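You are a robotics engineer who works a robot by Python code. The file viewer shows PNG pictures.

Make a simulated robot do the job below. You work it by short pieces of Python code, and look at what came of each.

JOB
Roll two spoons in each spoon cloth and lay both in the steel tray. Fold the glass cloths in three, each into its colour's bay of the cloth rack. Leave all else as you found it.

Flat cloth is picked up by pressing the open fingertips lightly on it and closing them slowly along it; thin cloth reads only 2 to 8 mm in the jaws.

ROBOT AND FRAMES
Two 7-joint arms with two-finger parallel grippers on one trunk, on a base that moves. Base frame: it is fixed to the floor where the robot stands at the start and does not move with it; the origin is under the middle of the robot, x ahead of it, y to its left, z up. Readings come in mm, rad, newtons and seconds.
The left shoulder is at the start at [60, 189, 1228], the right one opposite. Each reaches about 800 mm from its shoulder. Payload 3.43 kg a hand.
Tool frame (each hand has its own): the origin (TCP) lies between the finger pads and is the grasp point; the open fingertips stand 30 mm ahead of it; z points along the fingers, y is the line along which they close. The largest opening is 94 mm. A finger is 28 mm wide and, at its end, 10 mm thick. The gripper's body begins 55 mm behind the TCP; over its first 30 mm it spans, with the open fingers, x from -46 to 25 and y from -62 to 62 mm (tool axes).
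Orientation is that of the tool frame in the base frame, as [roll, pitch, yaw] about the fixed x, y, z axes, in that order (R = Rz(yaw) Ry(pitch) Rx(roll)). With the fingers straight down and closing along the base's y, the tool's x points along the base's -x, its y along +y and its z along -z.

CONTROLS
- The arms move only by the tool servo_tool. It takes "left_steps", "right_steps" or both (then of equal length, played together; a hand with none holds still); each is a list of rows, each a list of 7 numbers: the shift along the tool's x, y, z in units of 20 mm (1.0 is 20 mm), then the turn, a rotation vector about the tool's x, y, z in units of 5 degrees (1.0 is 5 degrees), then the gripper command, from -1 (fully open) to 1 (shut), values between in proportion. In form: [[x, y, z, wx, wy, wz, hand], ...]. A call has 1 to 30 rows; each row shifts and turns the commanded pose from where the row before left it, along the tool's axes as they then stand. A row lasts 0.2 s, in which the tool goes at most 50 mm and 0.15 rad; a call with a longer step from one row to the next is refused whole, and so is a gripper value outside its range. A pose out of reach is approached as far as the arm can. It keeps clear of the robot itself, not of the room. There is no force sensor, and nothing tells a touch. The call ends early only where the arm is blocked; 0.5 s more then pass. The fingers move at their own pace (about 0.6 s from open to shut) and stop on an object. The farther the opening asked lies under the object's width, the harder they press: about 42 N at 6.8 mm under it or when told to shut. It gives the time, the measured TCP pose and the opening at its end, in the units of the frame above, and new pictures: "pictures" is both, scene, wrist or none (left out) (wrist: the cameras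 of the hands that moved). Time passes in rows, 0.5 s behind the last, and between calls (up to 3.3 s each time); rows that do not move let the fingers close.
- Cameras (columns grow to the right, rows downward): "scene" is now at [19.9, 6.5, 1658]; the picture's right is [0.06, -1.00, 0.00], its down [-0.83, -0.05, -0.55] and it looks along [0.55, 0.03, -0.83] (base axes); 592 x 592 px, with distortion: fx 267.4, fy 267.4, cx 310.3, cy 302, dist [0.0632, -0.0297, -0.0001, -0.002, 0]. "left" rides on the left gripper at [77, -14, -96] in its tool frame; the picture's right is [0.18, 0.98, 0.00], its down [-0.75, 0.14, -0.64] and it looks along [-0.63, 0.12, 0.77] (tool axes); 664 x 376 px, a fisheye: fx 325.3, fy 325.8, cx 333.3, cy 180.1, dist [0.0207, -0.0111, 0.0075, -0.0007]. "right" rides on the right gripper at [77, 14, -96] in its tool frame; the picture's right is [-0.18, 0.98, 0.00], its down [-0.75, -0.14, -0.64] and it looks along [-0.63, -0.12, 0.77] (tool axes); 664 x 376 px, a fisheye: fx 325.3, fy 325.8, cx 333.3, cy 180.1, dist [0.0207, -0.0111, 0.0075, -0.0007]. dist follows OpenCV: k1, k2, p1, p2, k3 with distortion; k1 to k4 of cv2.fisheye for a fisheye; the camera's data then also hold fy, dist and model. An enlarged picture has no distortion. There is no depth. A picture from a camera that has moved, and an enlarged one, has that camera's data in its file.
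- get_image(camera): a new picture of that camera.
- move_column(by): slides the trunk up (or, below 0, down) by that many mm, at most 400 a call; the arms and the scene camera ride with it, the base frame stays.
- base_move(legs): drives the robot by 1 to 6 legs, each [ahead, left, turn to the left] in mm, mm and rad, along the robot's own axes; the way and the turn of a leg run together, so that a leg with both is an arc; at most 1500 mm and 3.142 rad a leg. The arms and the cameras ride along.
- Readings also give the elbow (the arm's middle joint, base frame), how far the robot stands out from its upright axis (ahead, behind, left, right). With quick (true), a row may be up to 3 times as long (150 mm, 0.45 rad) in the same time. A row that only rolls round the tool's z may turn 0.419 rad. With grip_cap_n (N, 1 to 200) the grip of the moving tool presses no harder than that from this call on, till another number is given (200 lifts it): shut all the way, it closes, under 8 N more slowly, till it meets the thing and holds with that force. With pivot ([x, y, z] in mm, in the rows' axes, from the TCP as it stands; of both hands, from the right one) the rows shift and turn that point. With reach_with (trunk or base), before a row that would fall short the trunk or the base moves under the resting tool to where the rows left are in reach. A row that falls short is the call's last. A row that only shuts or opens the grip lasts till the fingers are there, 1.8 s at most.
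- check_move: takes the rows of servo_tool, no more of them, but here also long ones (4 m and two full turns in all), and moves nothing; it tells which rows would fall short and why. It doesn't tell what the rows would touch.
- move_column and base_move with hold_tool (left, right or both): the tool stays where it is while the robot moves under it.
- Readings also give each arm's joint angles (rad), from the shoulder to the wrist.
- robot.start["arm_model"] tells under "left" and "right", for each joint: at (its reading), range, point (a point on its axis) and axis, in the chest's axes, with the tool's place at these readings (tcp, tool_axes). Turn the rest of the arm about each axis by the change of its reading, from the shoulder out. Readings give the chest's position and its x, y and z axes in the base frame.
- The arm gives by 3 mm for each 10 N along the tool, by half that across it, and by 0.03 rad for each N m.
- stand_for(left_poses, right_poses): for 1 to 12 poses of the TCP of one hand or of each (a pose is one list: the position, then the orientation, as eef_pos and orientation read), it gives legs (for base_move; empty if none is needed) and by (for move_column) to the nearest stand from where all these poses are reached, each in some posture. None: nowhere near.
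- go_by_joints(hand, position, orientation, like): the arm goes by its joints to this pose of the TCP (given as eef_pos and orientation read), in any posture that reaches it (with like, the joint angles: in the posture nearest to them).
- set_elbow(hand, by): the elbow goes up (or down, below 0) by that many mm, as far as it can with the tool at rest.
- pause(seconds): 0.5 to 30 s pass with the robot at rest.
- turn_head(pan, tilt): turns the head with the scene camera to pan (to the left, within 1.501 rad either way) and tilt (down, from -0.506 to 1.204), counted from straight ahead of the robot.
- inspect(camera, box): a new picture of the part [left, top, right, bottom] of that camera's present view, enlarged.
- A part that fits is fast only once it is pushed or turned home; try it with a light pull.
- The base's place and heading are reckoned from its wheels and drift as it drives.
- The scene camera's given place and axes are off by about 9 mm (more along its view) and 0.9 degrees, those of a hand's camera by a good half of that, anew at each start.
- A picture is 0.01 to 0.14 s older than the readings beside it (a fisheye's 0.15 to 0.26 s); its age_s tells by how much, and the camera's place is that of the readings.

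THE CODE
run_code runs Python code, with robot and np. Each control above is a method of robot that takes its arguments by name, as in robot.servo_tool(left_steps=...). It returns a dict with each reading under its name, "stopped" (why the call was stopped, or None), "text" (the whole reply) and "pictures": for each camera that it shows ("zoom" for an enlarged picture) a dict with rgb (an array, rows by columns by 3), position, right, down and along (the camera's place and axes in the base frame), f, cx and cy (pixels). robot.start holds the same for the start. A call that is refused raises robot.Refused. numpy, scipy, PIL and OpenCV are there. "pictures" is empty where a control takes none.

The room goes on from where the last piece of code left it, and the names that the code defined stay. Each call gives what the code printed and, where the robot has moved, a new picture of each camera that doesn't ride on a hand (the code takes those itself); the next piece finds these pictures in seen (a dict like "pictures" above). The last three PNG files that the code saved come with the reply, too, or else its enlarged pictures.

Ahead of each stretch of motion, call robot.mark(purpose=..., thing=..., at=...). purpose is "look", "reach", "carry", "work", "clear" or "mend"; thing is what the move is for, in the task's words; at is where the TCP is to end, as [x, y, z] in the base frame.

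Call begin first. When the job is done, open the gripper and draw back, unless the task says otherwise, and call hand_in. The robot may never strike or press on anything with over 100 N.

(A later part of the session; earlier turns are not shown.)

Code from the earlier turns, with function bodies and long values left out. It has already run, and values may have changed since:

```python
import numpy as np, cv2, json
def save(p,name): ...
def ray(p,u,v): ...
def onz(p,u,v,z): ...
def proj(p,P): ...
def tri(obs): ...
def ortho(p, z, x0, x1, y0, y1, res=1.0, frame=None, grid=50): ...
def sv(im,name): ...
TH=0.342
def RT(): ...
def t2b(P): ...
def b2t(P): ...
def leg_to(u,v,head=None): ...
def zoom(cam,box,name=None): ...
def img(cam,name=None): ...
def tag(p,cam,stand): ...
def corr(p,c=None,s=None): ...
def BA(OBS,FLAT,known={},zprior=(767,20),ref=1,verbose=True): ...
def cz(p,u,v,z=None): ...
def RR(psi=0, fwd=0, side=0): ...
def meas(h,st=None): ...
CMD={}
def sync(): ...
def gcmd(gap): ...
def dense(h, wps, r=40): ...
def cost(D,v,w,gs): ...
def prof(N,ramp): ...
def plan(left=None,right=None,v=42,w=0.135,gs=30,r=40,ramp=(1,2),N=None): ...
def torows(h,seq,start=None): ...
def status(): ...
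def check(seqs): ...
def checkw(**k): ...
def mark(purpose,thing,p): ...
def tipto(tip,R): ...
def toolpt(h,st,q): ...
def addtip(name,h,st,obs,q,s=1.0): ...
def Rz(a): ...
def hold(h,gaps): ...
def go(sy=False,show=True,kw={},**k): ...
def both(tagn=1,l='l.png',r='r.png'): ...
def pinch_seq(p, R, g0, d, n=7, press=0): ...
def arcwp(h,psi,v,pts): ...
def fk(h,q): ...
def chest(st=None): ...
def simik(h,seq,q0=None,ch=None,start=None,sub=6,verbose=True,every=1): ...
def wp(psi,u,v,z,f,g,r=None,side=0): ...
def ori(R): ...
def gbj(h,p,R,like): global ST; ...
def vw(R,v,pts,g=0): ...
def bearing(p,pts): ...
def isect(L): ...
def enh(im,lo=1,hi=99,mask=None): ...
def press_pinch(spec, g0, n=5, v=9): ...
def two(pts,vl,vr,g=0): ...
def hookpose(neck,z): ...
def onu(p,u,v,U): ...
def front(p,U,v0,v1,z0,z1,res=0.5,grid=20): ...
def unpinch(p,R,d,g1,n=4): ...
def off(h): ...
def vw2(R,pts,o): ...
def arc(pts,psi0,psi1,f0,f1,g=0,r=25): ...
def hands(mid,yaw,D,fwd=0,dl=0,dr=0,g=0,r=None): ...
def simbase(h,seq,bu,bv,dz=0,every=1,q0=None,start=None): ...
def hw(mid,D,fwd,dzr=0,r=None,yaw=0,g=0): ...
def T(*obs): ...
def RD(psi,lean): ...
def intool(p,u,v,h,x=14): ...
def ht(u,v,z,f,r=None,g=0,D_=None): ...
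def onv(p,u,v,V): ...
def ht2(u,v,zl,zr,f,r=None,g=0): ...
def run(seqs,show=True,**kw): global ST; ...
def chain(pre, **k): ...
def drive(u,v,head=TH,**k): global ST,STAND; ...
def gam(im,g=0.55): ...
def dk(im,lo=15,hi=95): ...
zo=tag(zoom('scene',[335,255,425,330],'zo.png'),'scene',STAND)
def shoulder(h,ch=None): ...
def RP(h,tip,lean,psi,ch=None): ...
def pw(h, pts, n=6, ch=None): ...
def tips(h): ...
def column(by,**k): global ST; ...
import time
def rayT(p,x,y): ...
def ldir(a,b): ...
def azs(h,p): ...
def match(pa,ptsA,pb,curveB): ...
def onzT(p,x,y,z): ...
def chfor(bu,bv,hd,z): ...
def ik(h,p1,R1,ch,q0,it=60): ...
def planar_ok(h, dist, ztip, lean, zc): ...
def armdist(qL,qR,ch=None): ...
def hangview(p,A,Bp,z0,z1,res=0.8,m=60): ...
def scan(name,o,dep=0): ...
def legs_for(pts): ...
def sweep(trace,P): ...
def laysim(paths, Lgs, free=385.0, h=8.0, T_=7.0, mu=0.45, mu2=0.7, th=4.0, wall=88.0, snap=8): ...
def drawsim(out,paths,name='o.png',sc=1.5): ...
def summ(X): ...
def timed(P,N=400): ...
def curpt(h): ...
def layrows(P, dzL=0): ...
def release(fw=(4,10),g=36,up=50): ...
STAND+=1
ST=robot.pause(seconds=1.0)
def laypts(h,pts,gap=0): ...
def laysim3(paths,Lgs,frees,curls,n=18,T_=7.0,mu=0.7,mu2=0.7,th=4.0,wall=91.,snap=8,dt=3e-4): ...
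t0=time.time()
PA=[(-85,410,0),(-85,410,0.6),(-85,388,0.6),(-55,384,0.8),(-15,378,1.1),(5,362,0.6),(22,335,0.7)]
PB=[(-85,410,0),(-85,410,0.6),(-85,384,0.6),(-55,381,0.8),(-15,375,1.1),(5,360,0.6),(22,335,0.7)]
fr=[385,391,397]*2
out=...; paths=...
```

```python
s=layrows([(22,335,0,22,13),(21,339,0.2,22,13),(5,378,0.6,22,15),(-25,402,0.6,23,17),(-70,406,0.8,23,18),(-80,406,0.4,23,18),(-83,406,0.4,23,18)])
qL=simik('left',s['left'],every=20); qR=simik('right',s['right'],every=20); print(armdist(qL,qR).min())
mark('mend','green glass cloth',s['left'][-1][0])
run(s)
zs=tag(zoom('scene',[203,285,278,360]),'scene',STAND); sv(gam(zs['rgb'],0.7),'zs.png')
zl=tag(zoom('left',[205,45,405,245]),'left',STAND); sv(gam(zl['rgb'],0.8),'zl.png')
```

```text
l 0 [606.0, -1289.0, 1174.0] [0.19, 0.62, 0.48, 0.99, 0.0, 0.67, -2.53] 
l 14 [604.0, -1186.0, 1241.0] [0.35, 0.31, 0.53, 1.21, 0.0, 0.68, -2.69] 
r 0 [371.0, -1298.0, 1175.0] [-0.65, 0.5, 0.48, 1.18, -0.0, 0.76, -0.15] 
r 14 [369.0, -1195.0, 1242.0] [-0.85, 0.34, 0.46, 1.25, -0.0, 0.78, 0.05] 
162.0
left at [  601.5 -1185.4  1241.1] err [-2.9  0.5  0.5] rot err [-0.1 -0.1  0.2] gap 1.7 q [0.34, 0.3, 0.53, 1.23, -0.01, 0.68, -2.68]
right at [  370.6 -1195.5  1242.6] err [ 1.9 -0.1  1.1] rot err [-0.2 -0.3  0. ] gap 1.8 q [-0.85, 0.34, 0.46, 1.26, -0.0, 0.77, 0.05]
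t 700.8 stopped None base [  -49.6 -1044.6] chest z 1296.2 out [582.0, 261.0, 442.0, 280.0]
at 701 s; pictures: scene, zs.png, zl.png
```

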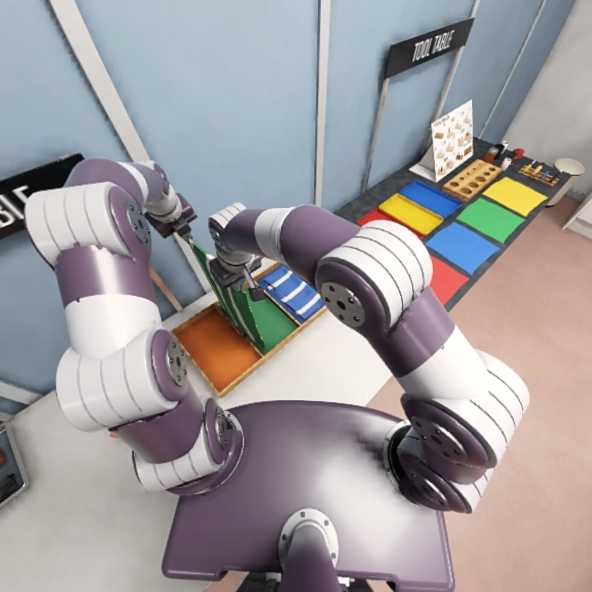

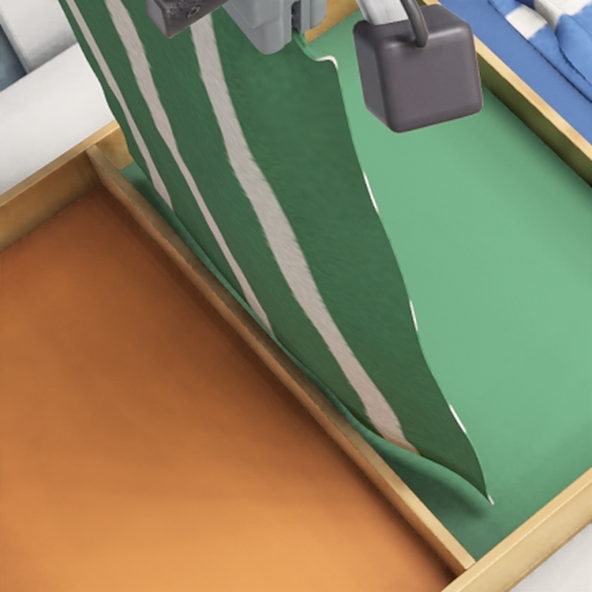

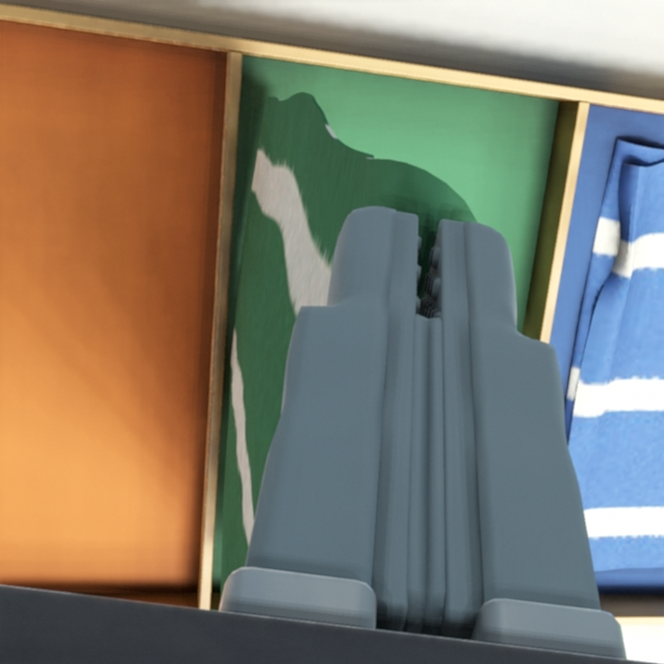

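```python
print('D',T((zs,135,160),(zl,267,98)))
print('s1',T((zs,158,193),(zl,258,149)),T((zs,173,211),(zl,252,187)))
print('s2',T((zs,262,321),(zl,235,328)),T((zs,276,341),(zl,231,362)))
print('C',[np.round(cz(zs,493,503,z)) for z in (812,820)])
s=layrows([(-83,406,0,23,18),(-90,402,0.4,23,18),(-90,399,0.4,23,18),(-89,387,0.6,23,17),(-55,384,0.8,22,16),(-15,378,1.0,22,15),(5,362,0.6,22,14),(19,340,0.4,22,13),(22,335,0.2,22,13)])
mark('work','green glass cloth',s['left'][-1][0])
run(s)
zs=tag(zoom('scene',[200,265,300,365]),'scene',STAND); sv(gam(zs['rgb'],0.7),'zs.png')
z2=tag(zoom('scene',[245,322,285,362]),'scene',STAND); sv(gam(z2['rgb'],0.6),'z2.png')
pl=tag(img('left'),'left',STAND); pr=tag(img('right'),'right',STAND)
sv(np.hstack([gam(ortho(corr(p),809,330,690,-1396,-1156,res=0.6,frame=t2b),0.7) for p in (zs,pl,pr)]),'o.png')
```

```text
D (array([  636.2, -1195. ,   836.2]), [2.5, 2.5])
s1 (array([  611.5, -1192.8,   836.2]), [2.4, 2.4]) (array([  593.2, -1191.3,   842.4]), [2.1, 2.1])
s2 (array([  518. , -1190. ,   832.3]), [1.6, 1.6]) (array([  500.8, -1188.4,   838.4]), [2.1, 2.1])
C [array([  376., -1217.,   812.]), array([  373., -1216.,   820.])]
left at [  604.5 -1289.5  1171.4] err [-1.3  0.   1.6] rot err [ 0.  -0.  -0.1] gap 1.7 q [0.19, 0.61, 0.48, 1.0, 0.0, 0.66, -2.53]
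right at [  370.7 -1299.3  1171.5] err [-0.6 -0.3  0.3] rot err [-0.  -0.   0.1] gap 1.8 q [-0.65, 0.5, 0.48, 1.19, -0.0, 0.74, -0.16]
t 706.0 stopped None base [  -49.6 -1044.6] chest z 1296.3 out [657.0, 261.0, 380.0, 279.0]
at 707 s; pictures: scene, zs.png, z2.png, o.png
```

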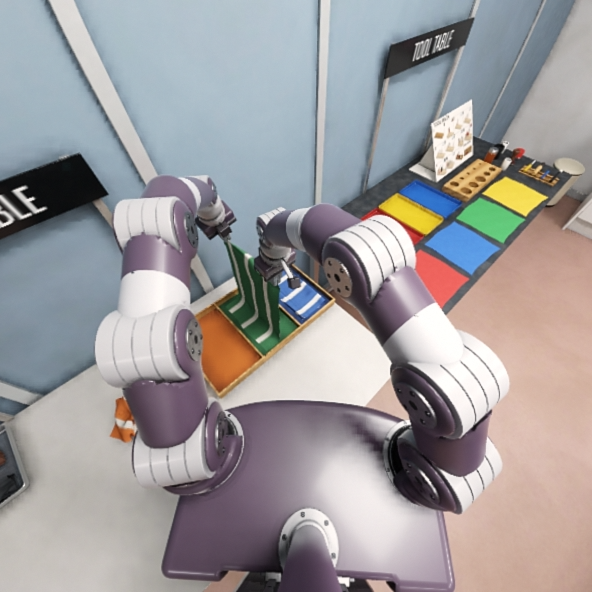

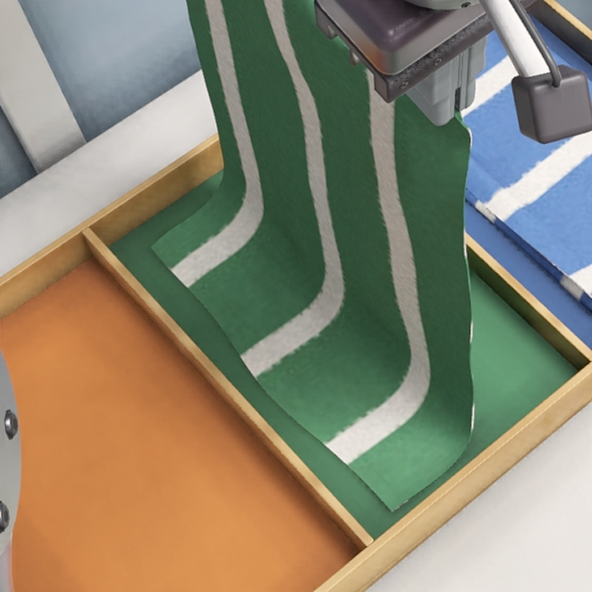

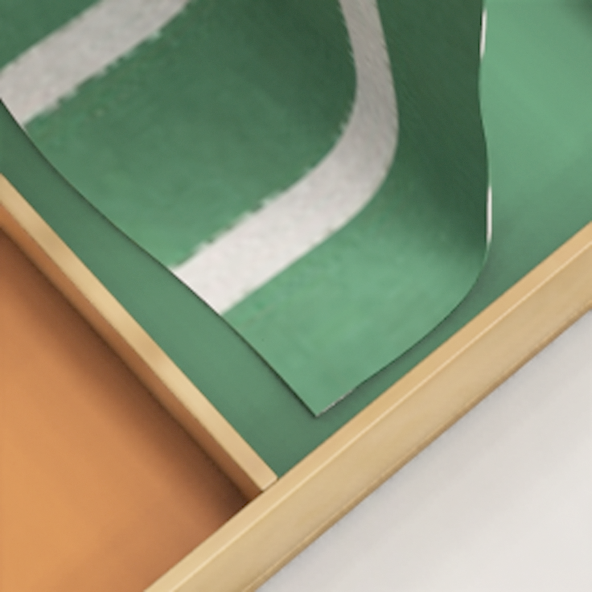

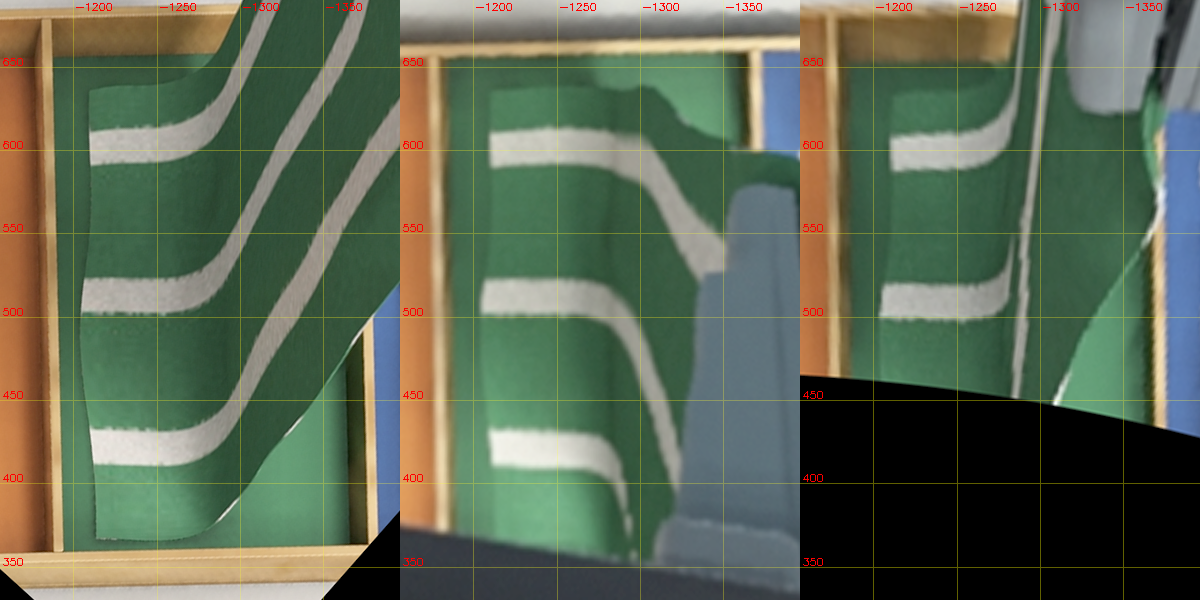

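```python
s=layrows([(22,335,0,22,13),(26,331,0.2,22,13),(67,285,0.8,22,12),(63,271,0.4,22,12),(-69,148,2.0,12,8),(-75,140,0.4,12,8)])
qL=simik('left',s['left'],every=6); qR=simik('right',s['right'],every=6); print(armdist(qL,qR).min())
mark('work','green glass cloth',s['left'][-1][0])
run(s)
zs=tag(zoom('scene',[200,265,300,365]),'scene',STAND); sv(gam(zs['rgb'],0.7),'zs.png')
pl=tag(img('left'),'left',STAND); pr=tag(img('right'),'right',STAND); sv(np.hstack([gam(pl['rgb'],0.7),gam(pr['rgb'],0.7)]),'r.png')
sv(np.hstack([gam(ortho(corr(p),812,330,690,-1396,-1156,res=0.6,frame=t2b),0.7) for p in (zs,pl,pr)]),'o.png')
```

```text
l 0 [606.0, -1294.0, 1166.0] [0.18, 0.65, 0.47, 0.98, 0.0, 0.66, -2.53] 
l 6 [606.0, -1330.0, 1106.0] [0.14, 0.84, 0.44, 0.85, -0.0, 0.62, -2.48] 
l 12 [608.0, -1253.0, 1033.0] [0.24, 0.87, 0.53, 0.92, 0.0, 0.54, -2.59] 
l 18 [609.0, -1196.0, 976.0] [0.34, 0.96, 0.57, 0.91, 0.0, 0.5, -2.68] 
r 0 [371.0, -1303.0, 1167.0] [-0.64, 0.51, 0.48, 1.18, -0.0, 0.74, -0.16] 
r 6 [372.0, -1340.0, 1107.0] [-0.57, 0.65, 0.5, 1.12, -0.0, 0.66, -0.23] 
r 12 [373.0, -1261.0, 1034.0] [-0.72, 0.78, 0.55, 1.08, -0.0, 0.56, -0.08] 
r 18 [374.0, -1203.0, 977.0] [-0.83, 0.94, 0.54, 0.99, -0.0, 0.53, 0.03] 
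176.0
left at [  607.8 -1195.7   977.2] err [-1.6  0.5  0.9] rot err [-0.2 -0.1 -0.1] gap 1.7 q [0.34, 0.94, 0.57, 0.94, 0.0, 0.48, -2.68]
right at [  373.2 -1205.2   977.1] err [-0.6 -2.   0.4] rot err [-0.1  0.2 -0.4] gap 1.8 q [-0.83, 0.93, 0.54, 1.0, -0.0, 0.53, 0.04]
t 710.9 stopped None base [  -49.6 -1044.6] chest z 1296.0 out [606.0, 261.0, 449.0, 279.0]
at 711 s; pictures: scene, zs.png, r.png, o.png
```

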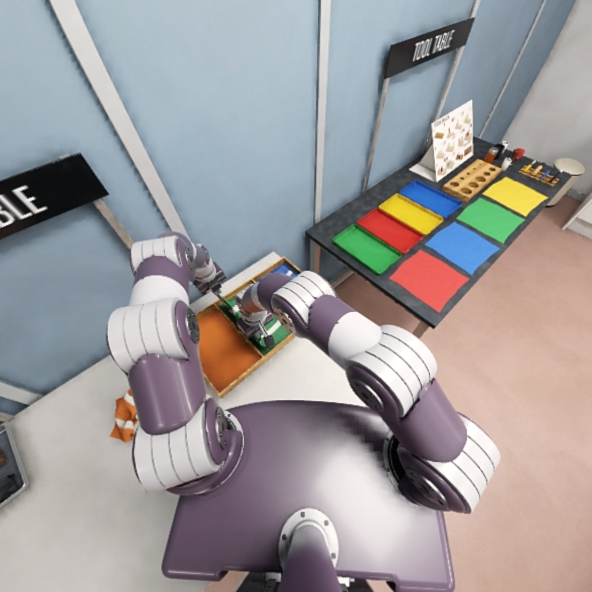

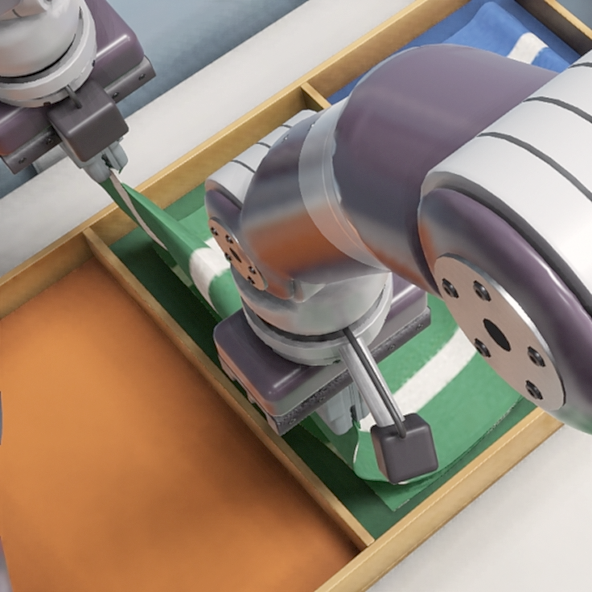

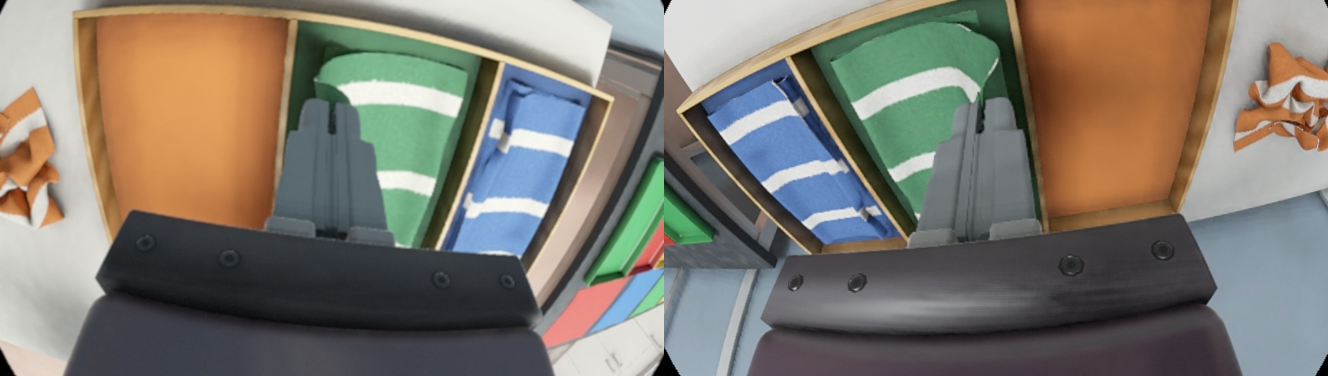

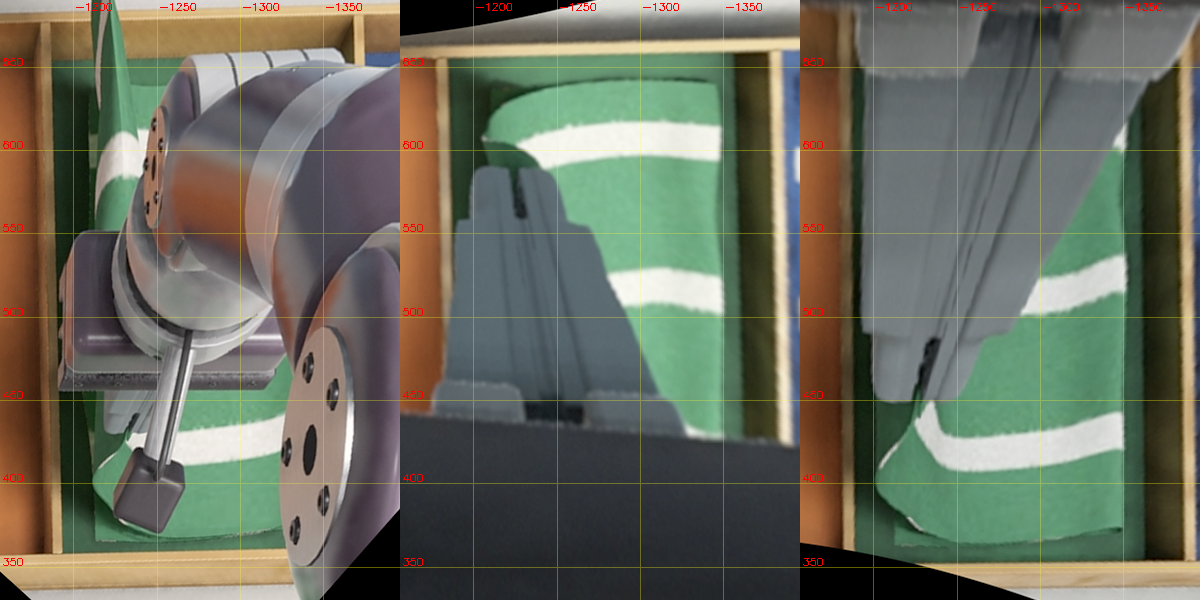

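```python
s=layrows([(-75,140,0,12,8),(-74,135,0.2,12,8),(-70,121,0.4,12,8),(15,51,1.6,20,7),(41,33,0.6,22,7),(42,22,0.4,23,7),(41,19,0.2,23,7)])
qL=simik('left',s['left'],every=6); qR=simik('right',s['right'],every=6)
mark('work','green glass cloth',s['left'][-1][0])
run(s)
zs=tag(zoom('scene',[200,265,300,365]),'scene',STAND); sv(gam(zs['rgb'],0.7),'zs.png')
pl=tag(img('left'),'left',STAND); pr=tag(img('right'),'right',STAND); sv(np.hstack([gam(pl['rgb'],0.7),gam(pr['rgb'],0.7)]),'r.png')
sv(np.hstack([gam(ortho(corr(p),816,330,690,-1396,-1156,res=0.6,frame=t2b),0.7) for p in (zs,pl,pr)]),'o.png')
```

```text
l 0 [609.0, -1197.0, 971.0] [0.33, 0.98, 0.55, 0.91, -0.0, 0.49, -2.67] 
l 6 [608.0, -1242.0, 922.0] [0.26, 1.17, 0.51, 0.76, -0.0, 0.41, -2.6] 
l 12 [606.0, -1300.0, 874.0] [0.17, 1.46, 0.38, 0.55, -0.0, 0.38, -2.51] 
l 16 [606.0, -1308.0, 854.0] [0.16, 1.57, 0.33, 0.48, -0.0, 0.36, -2.5] 
r 0 [374.0, -1204.0, 972.0] [-0.83, 0.96, 0.53, 0.98, -0.0, 0.53, 0.03] 
r 6 [374.0, -1250.0, 923.0] [-0.74, 1.12, 0.51, 0.88, 0.0, 0.51, -0.06] 
r 12 [374.0, -1310.0, 876.0] [-0.63, 1.33, 0.42, 0.73, 0.0, 0.54, -0.17] 
r 16 [374.0, -1318.0, 856.0] [-0.61, 1.42, 0.38, 0.66, 0.0, 0.55, -0.19] 
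left at [  604.3 -1308.8   855.7] err [-1.3 -0.7  2.1] rot err [0.  0.3 0.3] gap 1.7 q [0.16, 1.53, 0.35, 0.52, 0.0, 0.35, -2.5]
right at [  373.9 -1319.5   856.9] err [-0.5 -1.2  1.1] rot err [-0.2 -0.1 -0.1] gap 1.8 q [-0.61, 1.4, 0.4, 0.69, -0.01, 0.53, -0.18]
t 714.7 stopped None base [  -49.6 -1044.6] chest z 1296.1 out [670.0, 261.0, 369.0, 279.0]
at 715 s; pictures: scene, zs.png, r.png, o.png
```

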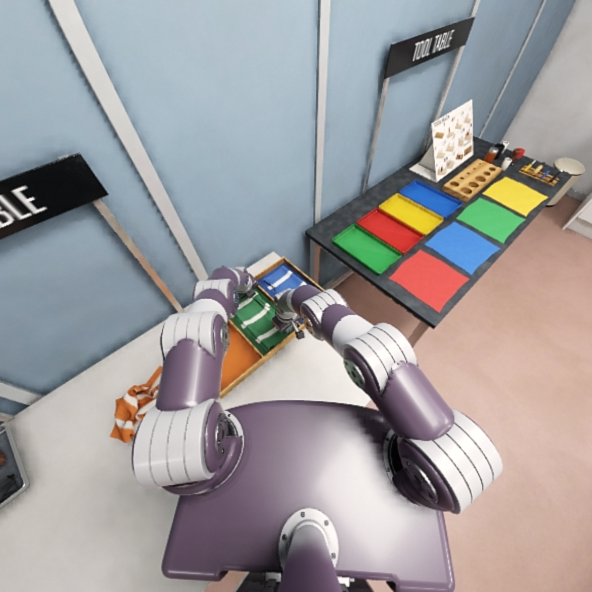

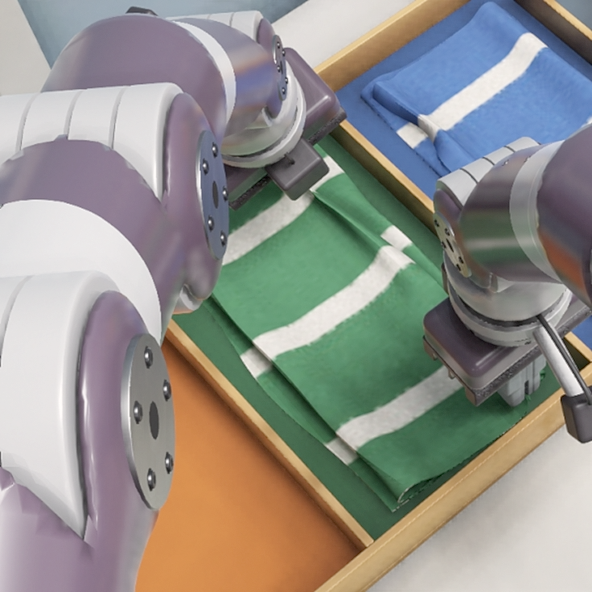

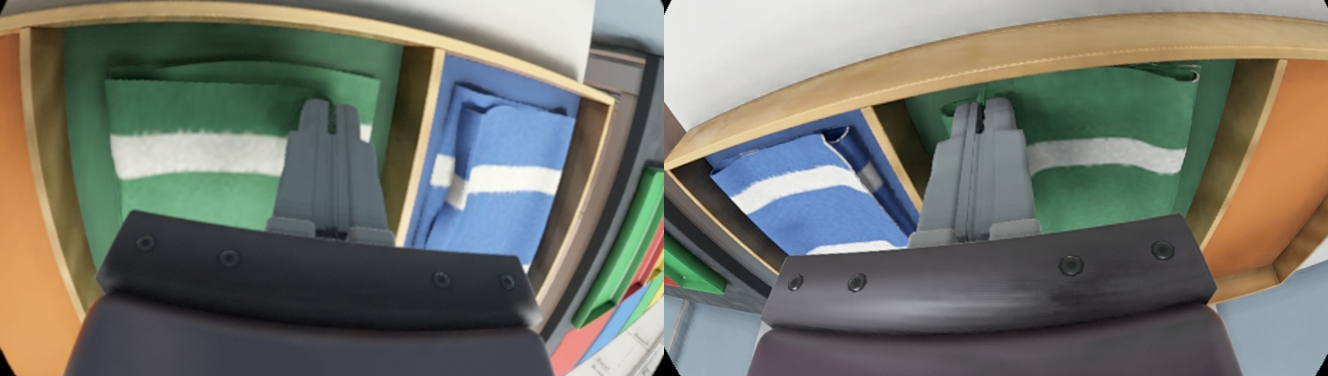

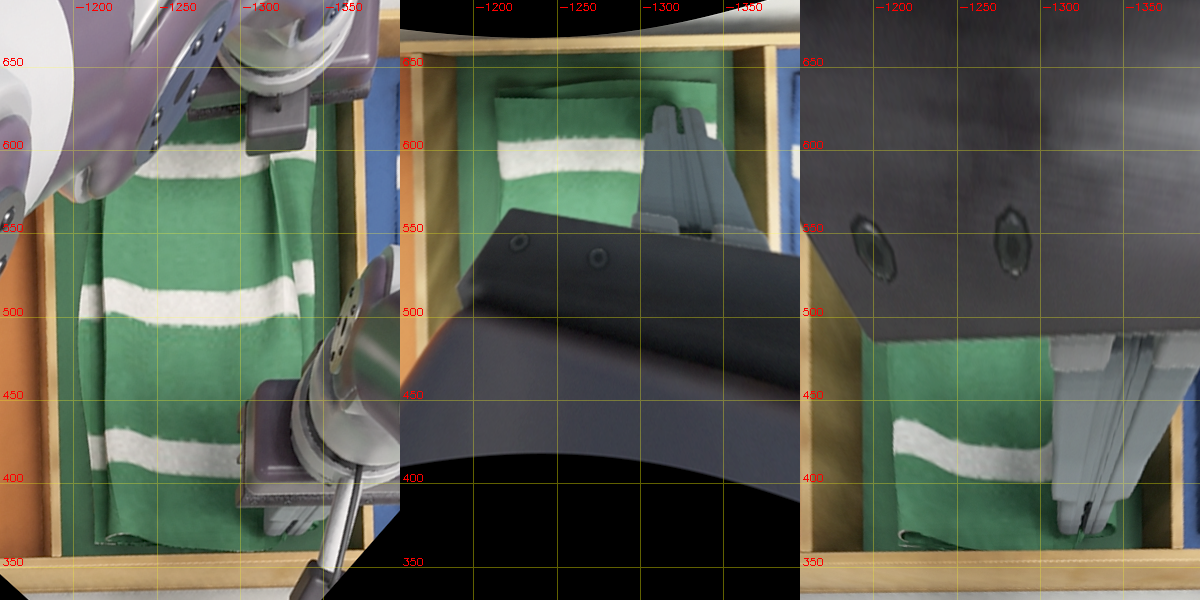

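```python
out={}
for h in ('left','right'):
    p,R=CMD[h]; g=38
    out[h]=[(p+[0,-2.0*i,0.7*i],R,g*i/4) for i in range(1,5)]+[(p+[0,-9,6],R,g),(p+[0,-9,20],R,g),(p+[0,-6,45],R,g),(p+[0,0,70],R,g),(p+[0,4,80],R,g)]
mark('clear','green glass cloth',out['left'][-1][0])
run(out)
zs=tag(zoom('scene',[200,265,300,365]),'scene',STAND); sv(gam(zs['rgb'],0.7),'zs.png')
pl=tag(img('left'),'left',STAND); pr=tag(img('right'),'right',STAND); sv(np.hstack([gam(pl['rgb'],0.7),gam(pr['rgb'],0.7)]),'r.png')
sv(np.hstack([gam(ortho(corr(p),816,330,690,-1396,-1156,res=0.6,frame=t2b),0.7) for p in (zs,pl,pr)]),'o.png')
```

```text
left at [  603.3 -1305.1   934.4] err [-2.2 -1.1  0.8] rot err [ 0.1 -0.1  0.2] gap 38.1 q [0.16, 1.18, 0.5, 0.74, -0.01, 0.32, -2.49]
right at [  374.7 -1315.8   936.9] err [ 0.3 -1.5  1.1] rot err [-0.2  0.1 -0. ] gap 37.8 q [-0.62, 1.1, 0.48, 0.88, -0.01, 0.55, -0.17]
t 717.0 stopped None base [  -49.6 -1044.6] chest z 1296.1 out [680.0, 261.0, 369.0, 279.0]
at 717 s; pictures: scene, zs.png, r.png, o.png
```

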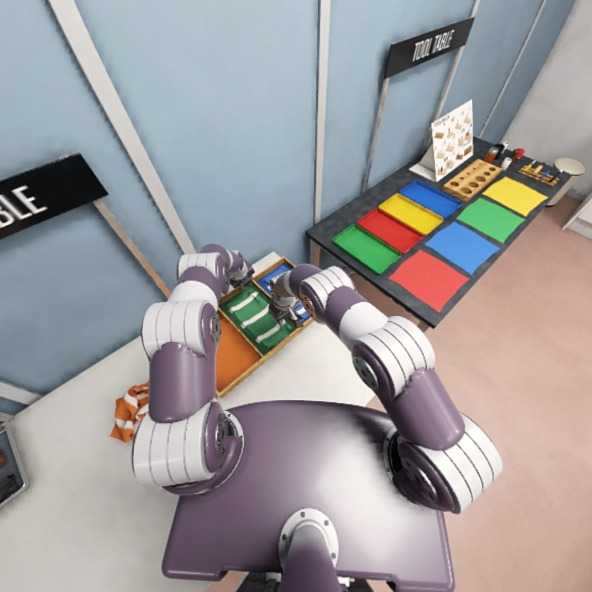

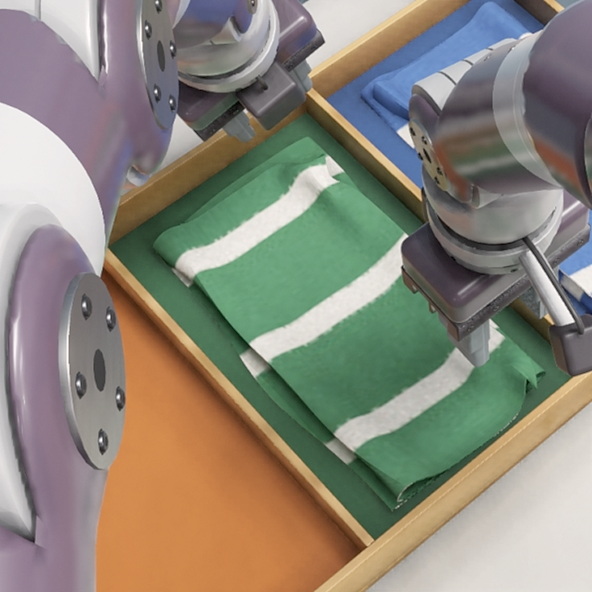

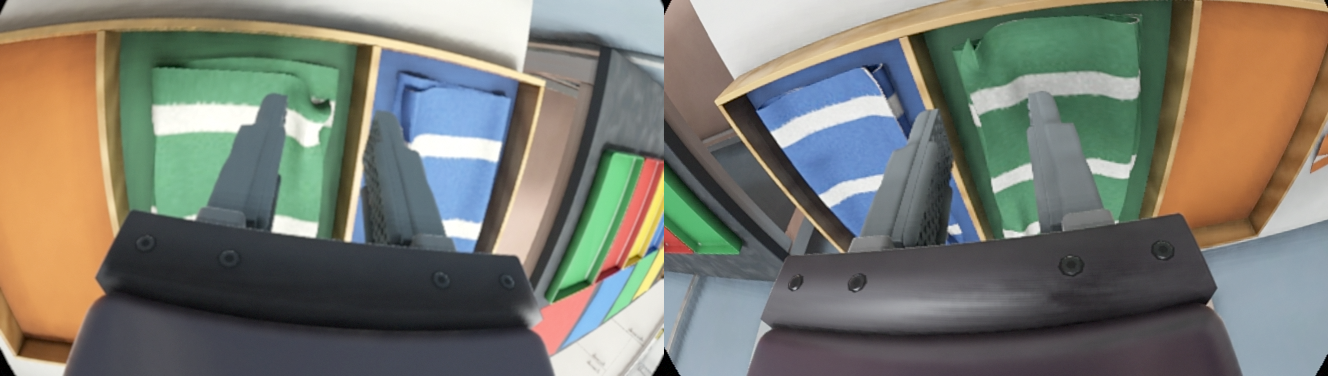

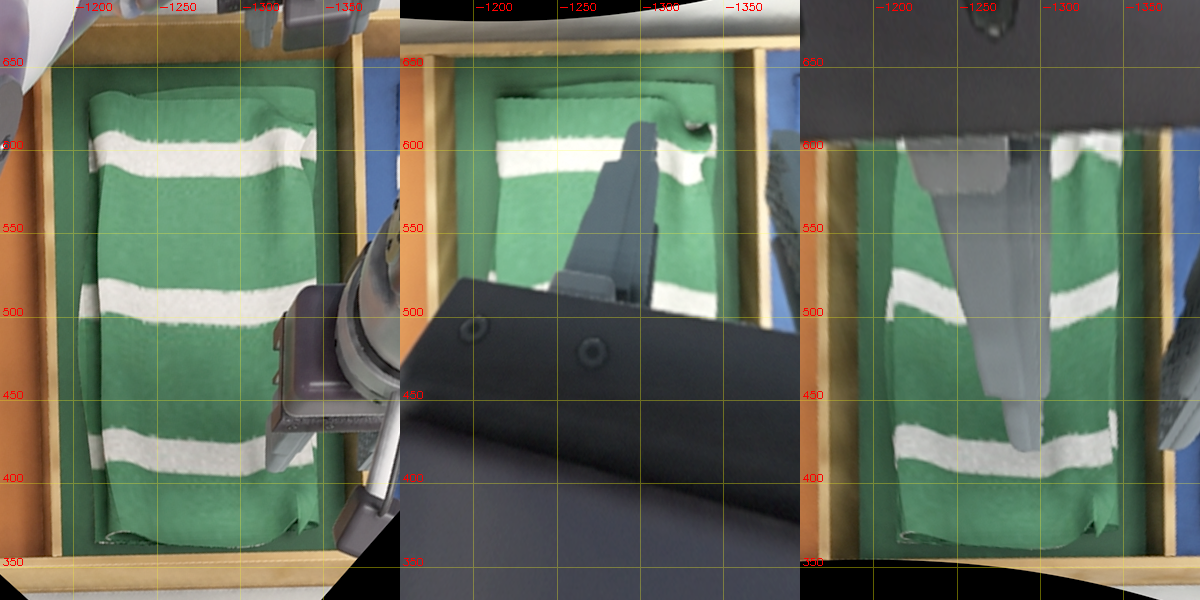

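```python
print(zo.keys(), zo.get('cam'))
zo['cam']='scene'
sv(cv2.resize(zo['rgb'],None,fx=1.5,fy=1.5,interpolation=cv2.INTER_CUBIC),'zo.png')
sv(ortho(corr(zo),805,380,660,-990,-660,res=0.35,frame=t2b,grid=20),'o.png')
z5=tag(zoom('scene',[100,370,180,450],'z5.png'),'scene',STAND)
```

```text
dict_keys(['position', 'right', 'down', 'along', 'f', 'cx', 'cy', 'age_s', 'rgb', 'cam', 'stand']) scene
at 717 s; pictures: zo.png, o.png, z5.png
```

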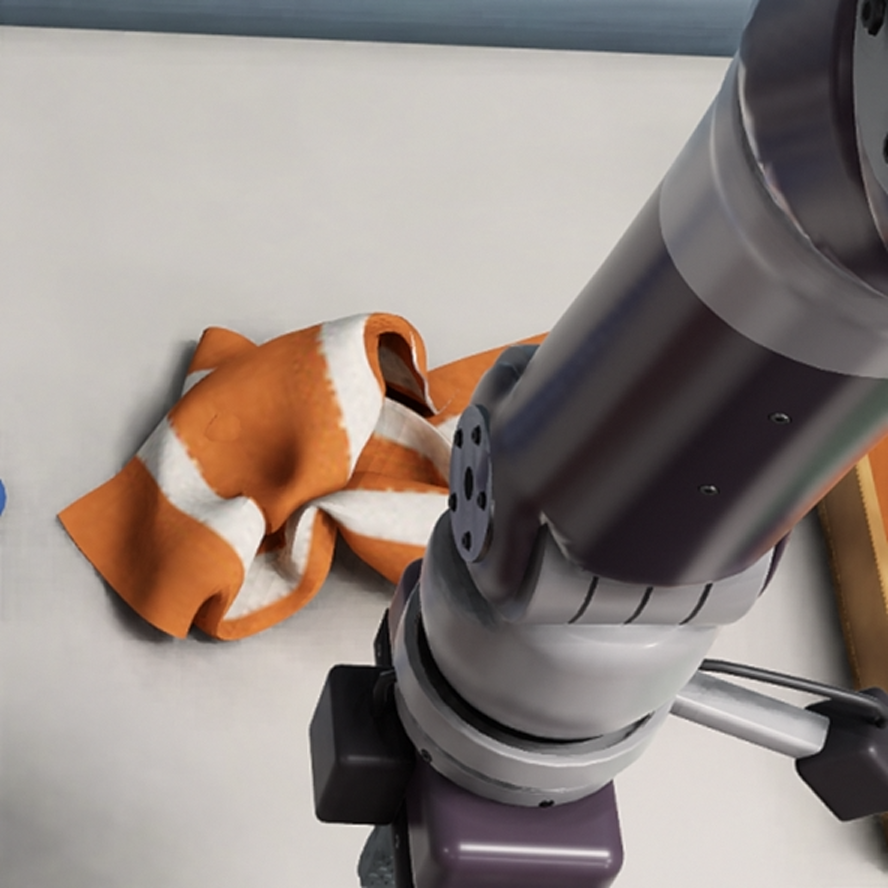

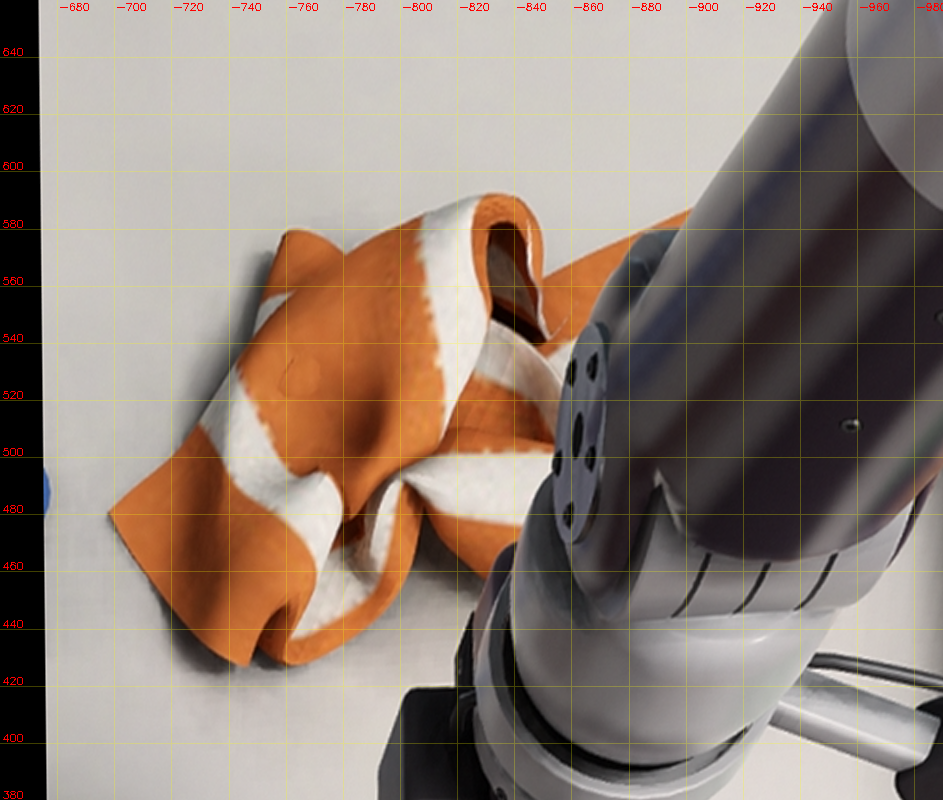

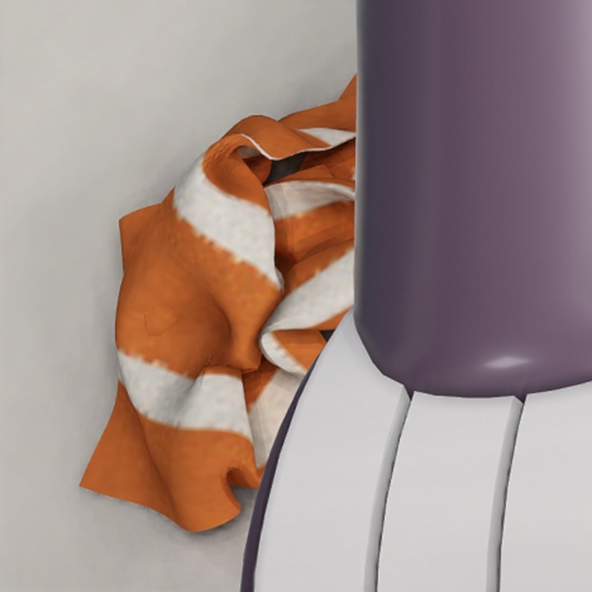

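```python
cl=list(curpt('left')); cl[4]=cl[4]%360-360; print(np.round(cl,1))
L=pw('left',[cl,(585,-1220,975,14,-160,34),(490,-872,1000,0,-50,31)],n=8)
s=plan(left=L,v=40,ramp=(2,3))
qL=simik('left',s['left'],every=4); check(s)
mark('reach','orange glass cloth',L[-1][0])
run(s)
pl=tag(img('left','l.png'),'left',STAND)
z5=tag(zoom('scene',[100,345,200,445],'z5.png'),'scene',STAND)
```

```text
[  615. -1311.   906.    23.  -180.    38.]
l 0 [602.0, -1294.0, 942.0] [0.18, 1.14, 0.52, 0.77, 0.0, 0.33, -2.48] 
l 4 [573.0, -1193.0, 1006.0] [0.31, 0.73, 0.67, 1.12, -0.0, 0.39, -2.17] 
l 8 [548.0, -1098.0, 1013.0] [0.48, 0.56, 0.77, 1.32, -0.0, 0.34, -1.81] 
l 12 [523.0, -1003.0, 1020.0] [0.69, 0.45, 0.81, 1.45, 0.0, 0.34, -1.49] 
l 16 [499.0, -908.0, 1027.0] [0.94, 0.4, 0.81, 1.5, 0.0, 0.4, -1.21] 
l 19 [490.0, -872.0, 1030.0] [1.04, 0.41, 0.8, 1.5, 0.0, 0.44, -1.11] 
20 rows: every row is in reach
left at [ 488.9 -870.8 1029.6] err [-1.1  1.2 -0.4] rot err [-0.2  0.2  0.1] gap 31.3 q [1.03, 0.4, 0.79, 1.52, 0.0, 0.44, -1.11]
right at [  374.5 -1315.7   936.9] err [ 0.1 -1.4  1.1] rot err [-0.2  0.2 -0. ] gap 37.8 q [-0.62, 1.11, 0.48, 0.88, -0.01, 0.56, -0.18]
t 721.4 stopped None base [  -49.6 -1044.6] chest z 1296.0 out [534.0, 261.0, 561.0, 278.0]
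at 721 s; pictures: scene, l.png, z5.png
```

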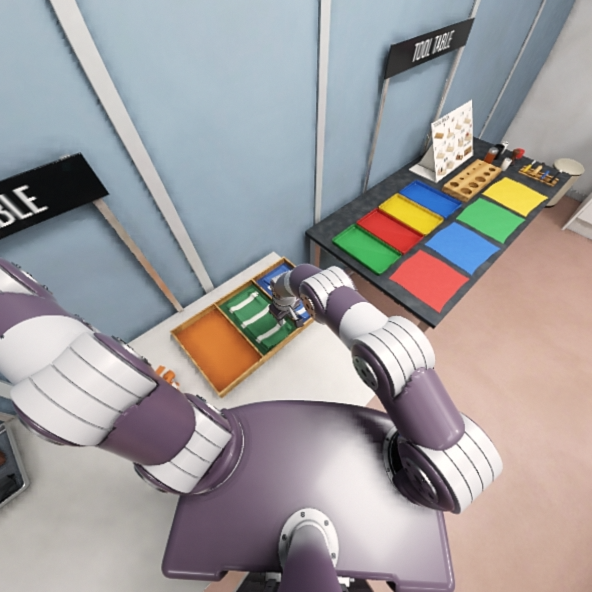

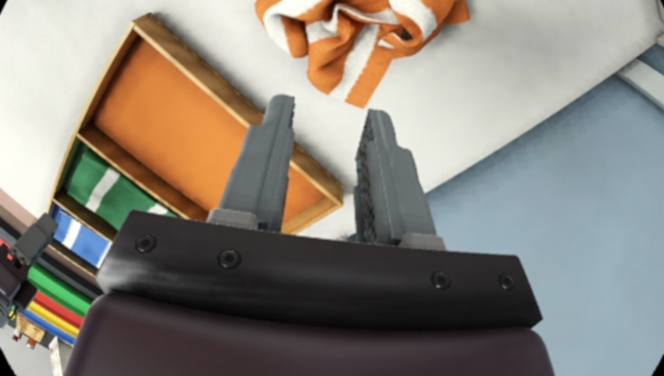

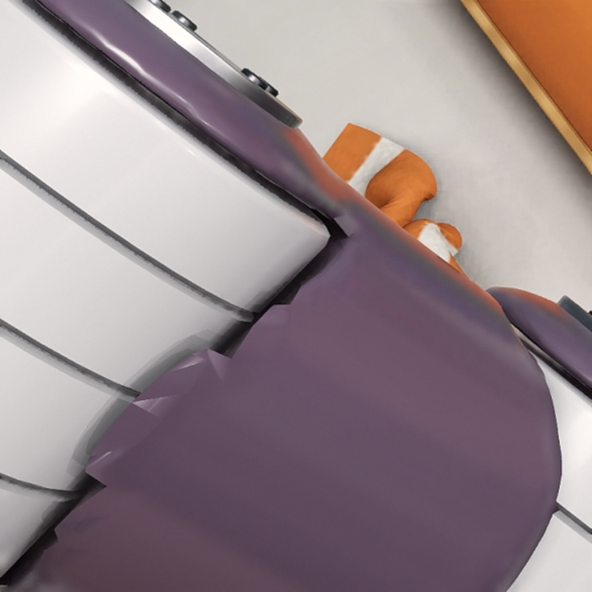

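```python
zl=tag(zoom('left',[250,0,480,150],'zl.png'),'left',STAND)
sv(ortho(corr(zl),805,400,660,-990,-720,res=0.3,frame=t2b,grid=20),'o.png')
z6=tag(zoom('left',[330,0,440,110],'z6.png'),'left',STAND)
```

```text
at 721 s; pictures: zl.png, o.png, z6.png
```

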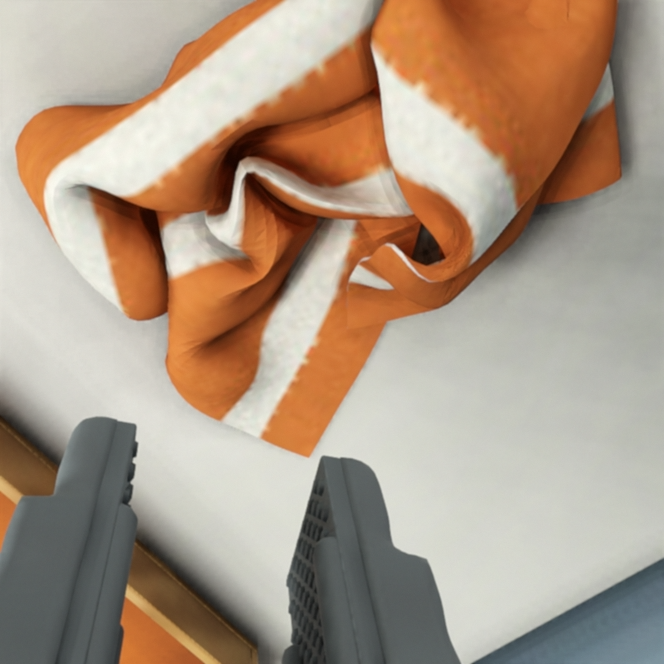

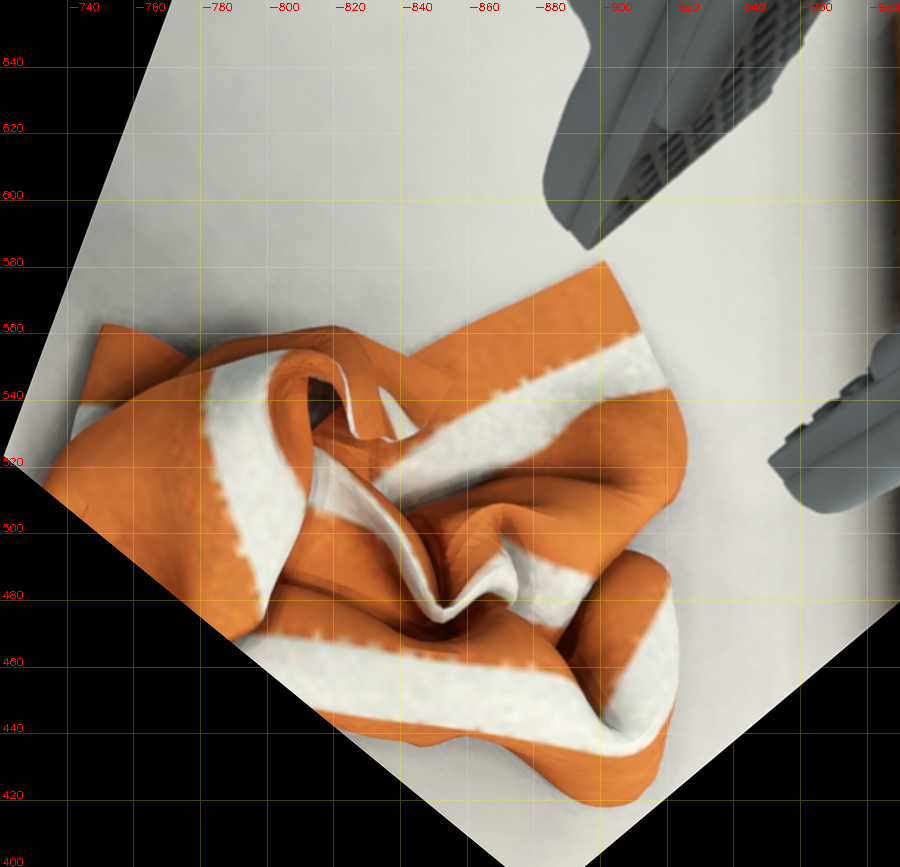

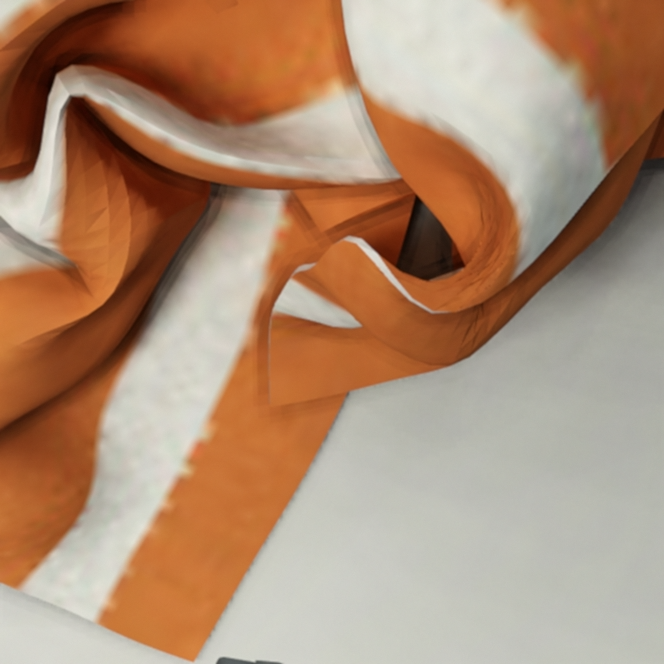

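```python
def basepose():
    b=b2t(np.r_[ST['robot x, y, heading'][:2],0]); return b[0],b[1],np.degrees(ST['robot x, y, heading'][2]-TH)
def xfer(P,frm,to):
    # point fixed to the robot: its table place at stand frm -> at stand to
    d=np.array(P[:2],float)-frm[:2]; a=np.radians(to[2]-frm[2]); return np.array(to[:2])+[np.cos(a)*d[0]-np.sin(a)*d[1],np.sin(a)*d[0]+np.cos(a)*d[1]]
now=np.array(basepose()); nxt=np.array([-40,-600,-10.])
P=xfer([452,-722],nxt,now); print(P)
cr=list(curpt('right'))
Rr=pw('right',[cr,(*P,945,0,-47-10+10+now[2]-nxt[2],31)],n=8)
s=plan(right=Rr,v=35,ramp=(2,3)); qR=simik('right',s['right'],every=4)
legs,tr_=legs_for([tuple(nxt)]); print(np.round(legs,3),'column corner',max(u-145*np.cos(h)+130*abs(np.sin(h)) for u,v,h in tr_))
print(np.round(sweep(tr_,P)[::3]).tolist()); print(np.round(sweep(tr_,tips('left'))[::3]).tolist())
mark('reach','orange glass cloth',[452,-722,830])
if run(s):
    t0=ST['time_s']; ST=robot.base_move(legs=legs); STAND+=1; print(ST['stopped'],ST['time_s']-t0)
    sync(); status(); print(basepose(),np.round(curpt('right'),1))
    pr=tag(img('right','r.png'),'right',STAND)
    zs=tag(zoom('scene',[250,240,390,380],'zs.png'),'scene',STAND)
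```

```text
[  277.8 -1431.5]
r 0 [372.0, -1318.0, 937.0] [-0.61, 1.11, 0.48, 0.88, -0.0, 0.56, -0.15] 
r 4 [341.0, -1355.0, 949.0] [-0.53, 1.01, 0.52, 0.97, 0.0, 0.56, 0.23] 
r 8 [307.0, -1396.0, 963.0] [-0.43, 0.94, 0.55, 1.04, 0.0, 0.58, 0.63] 
r 12 [280.0, -1429.0, 974.0] [-0.34, 0.89, 0.56, 1.08, 0.0, 0.61, 0.95] 
r 13 [278.0, -1432.0, 975.0] [-0.33, 0.89, 0.56, 1.08, 0.0, 0.61, 0.98] 
[[-203.   403.9    0.6]] column corner -56.01686723820221
[[297.0, -1400.0], [348.0, -1301.0], [389.0, -1197.0], [421.0, -1090.0], [442.0, -981.0], [453.0, -870.0], [454.0, -759.0]]
[[491.0, -834.0], [489.0, -719.0], [475.0, -605.0], [451.0, -493.0], [416.0, -383.0], [371.0, -278.0], [317.0, -177.0]]
left at [ 488.8 -871.2 1029.6] err [-1.2  0.8 -0.4] rot err [-0.   0.3 -0.1] gap 31.3 q [1.03, 0.4, 0.79, 1.52, 0.0, 0.44, -1.11]
right at [  276.8 -1433.7   977.1] err [-1.  -2.1  2.1] rot err [-0.1  0.2 -0.3] gap 31.1 q [-0.33, 0.88, 0.56, 1.1, -0.0, 0.61, 0.98]
t 724.8 stopped None base [  -49.6 -1044.6] chest z 1296.0 out [556.0, 261.0, 560.0, 270.0]
None 2.6000000000000227
left at [ 290.1 -133.5 1031.2] err [0. 0. 0.] rot err [0. 0. 0.] gap 31.3 q [1.03, 0.4, 0.79, 1.52, 0.0, 0.43, -1.11]
right at [ 451.9 -712.3  977.5] err [0. 0. 0.] rot err [0. 0. 0.] gap 31.1 q [-0.32, 0.88, 0.56, 1.1, -0.0, 0.61, 0.98]
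t 727.4 stopped None base [ -39.  -592.7] chest z 1295.1 out [555.0, 260.0, 562.0, 266.0]
(np.float64(-39.04715922981433), np.float64(-592.7322914740528), np.float64(-9.56839517868475)) [ 451.8 -712.5  947.5    0.4  -46.8   31. ]
at 727 s; pictures: scene, r.png, zs.png
```

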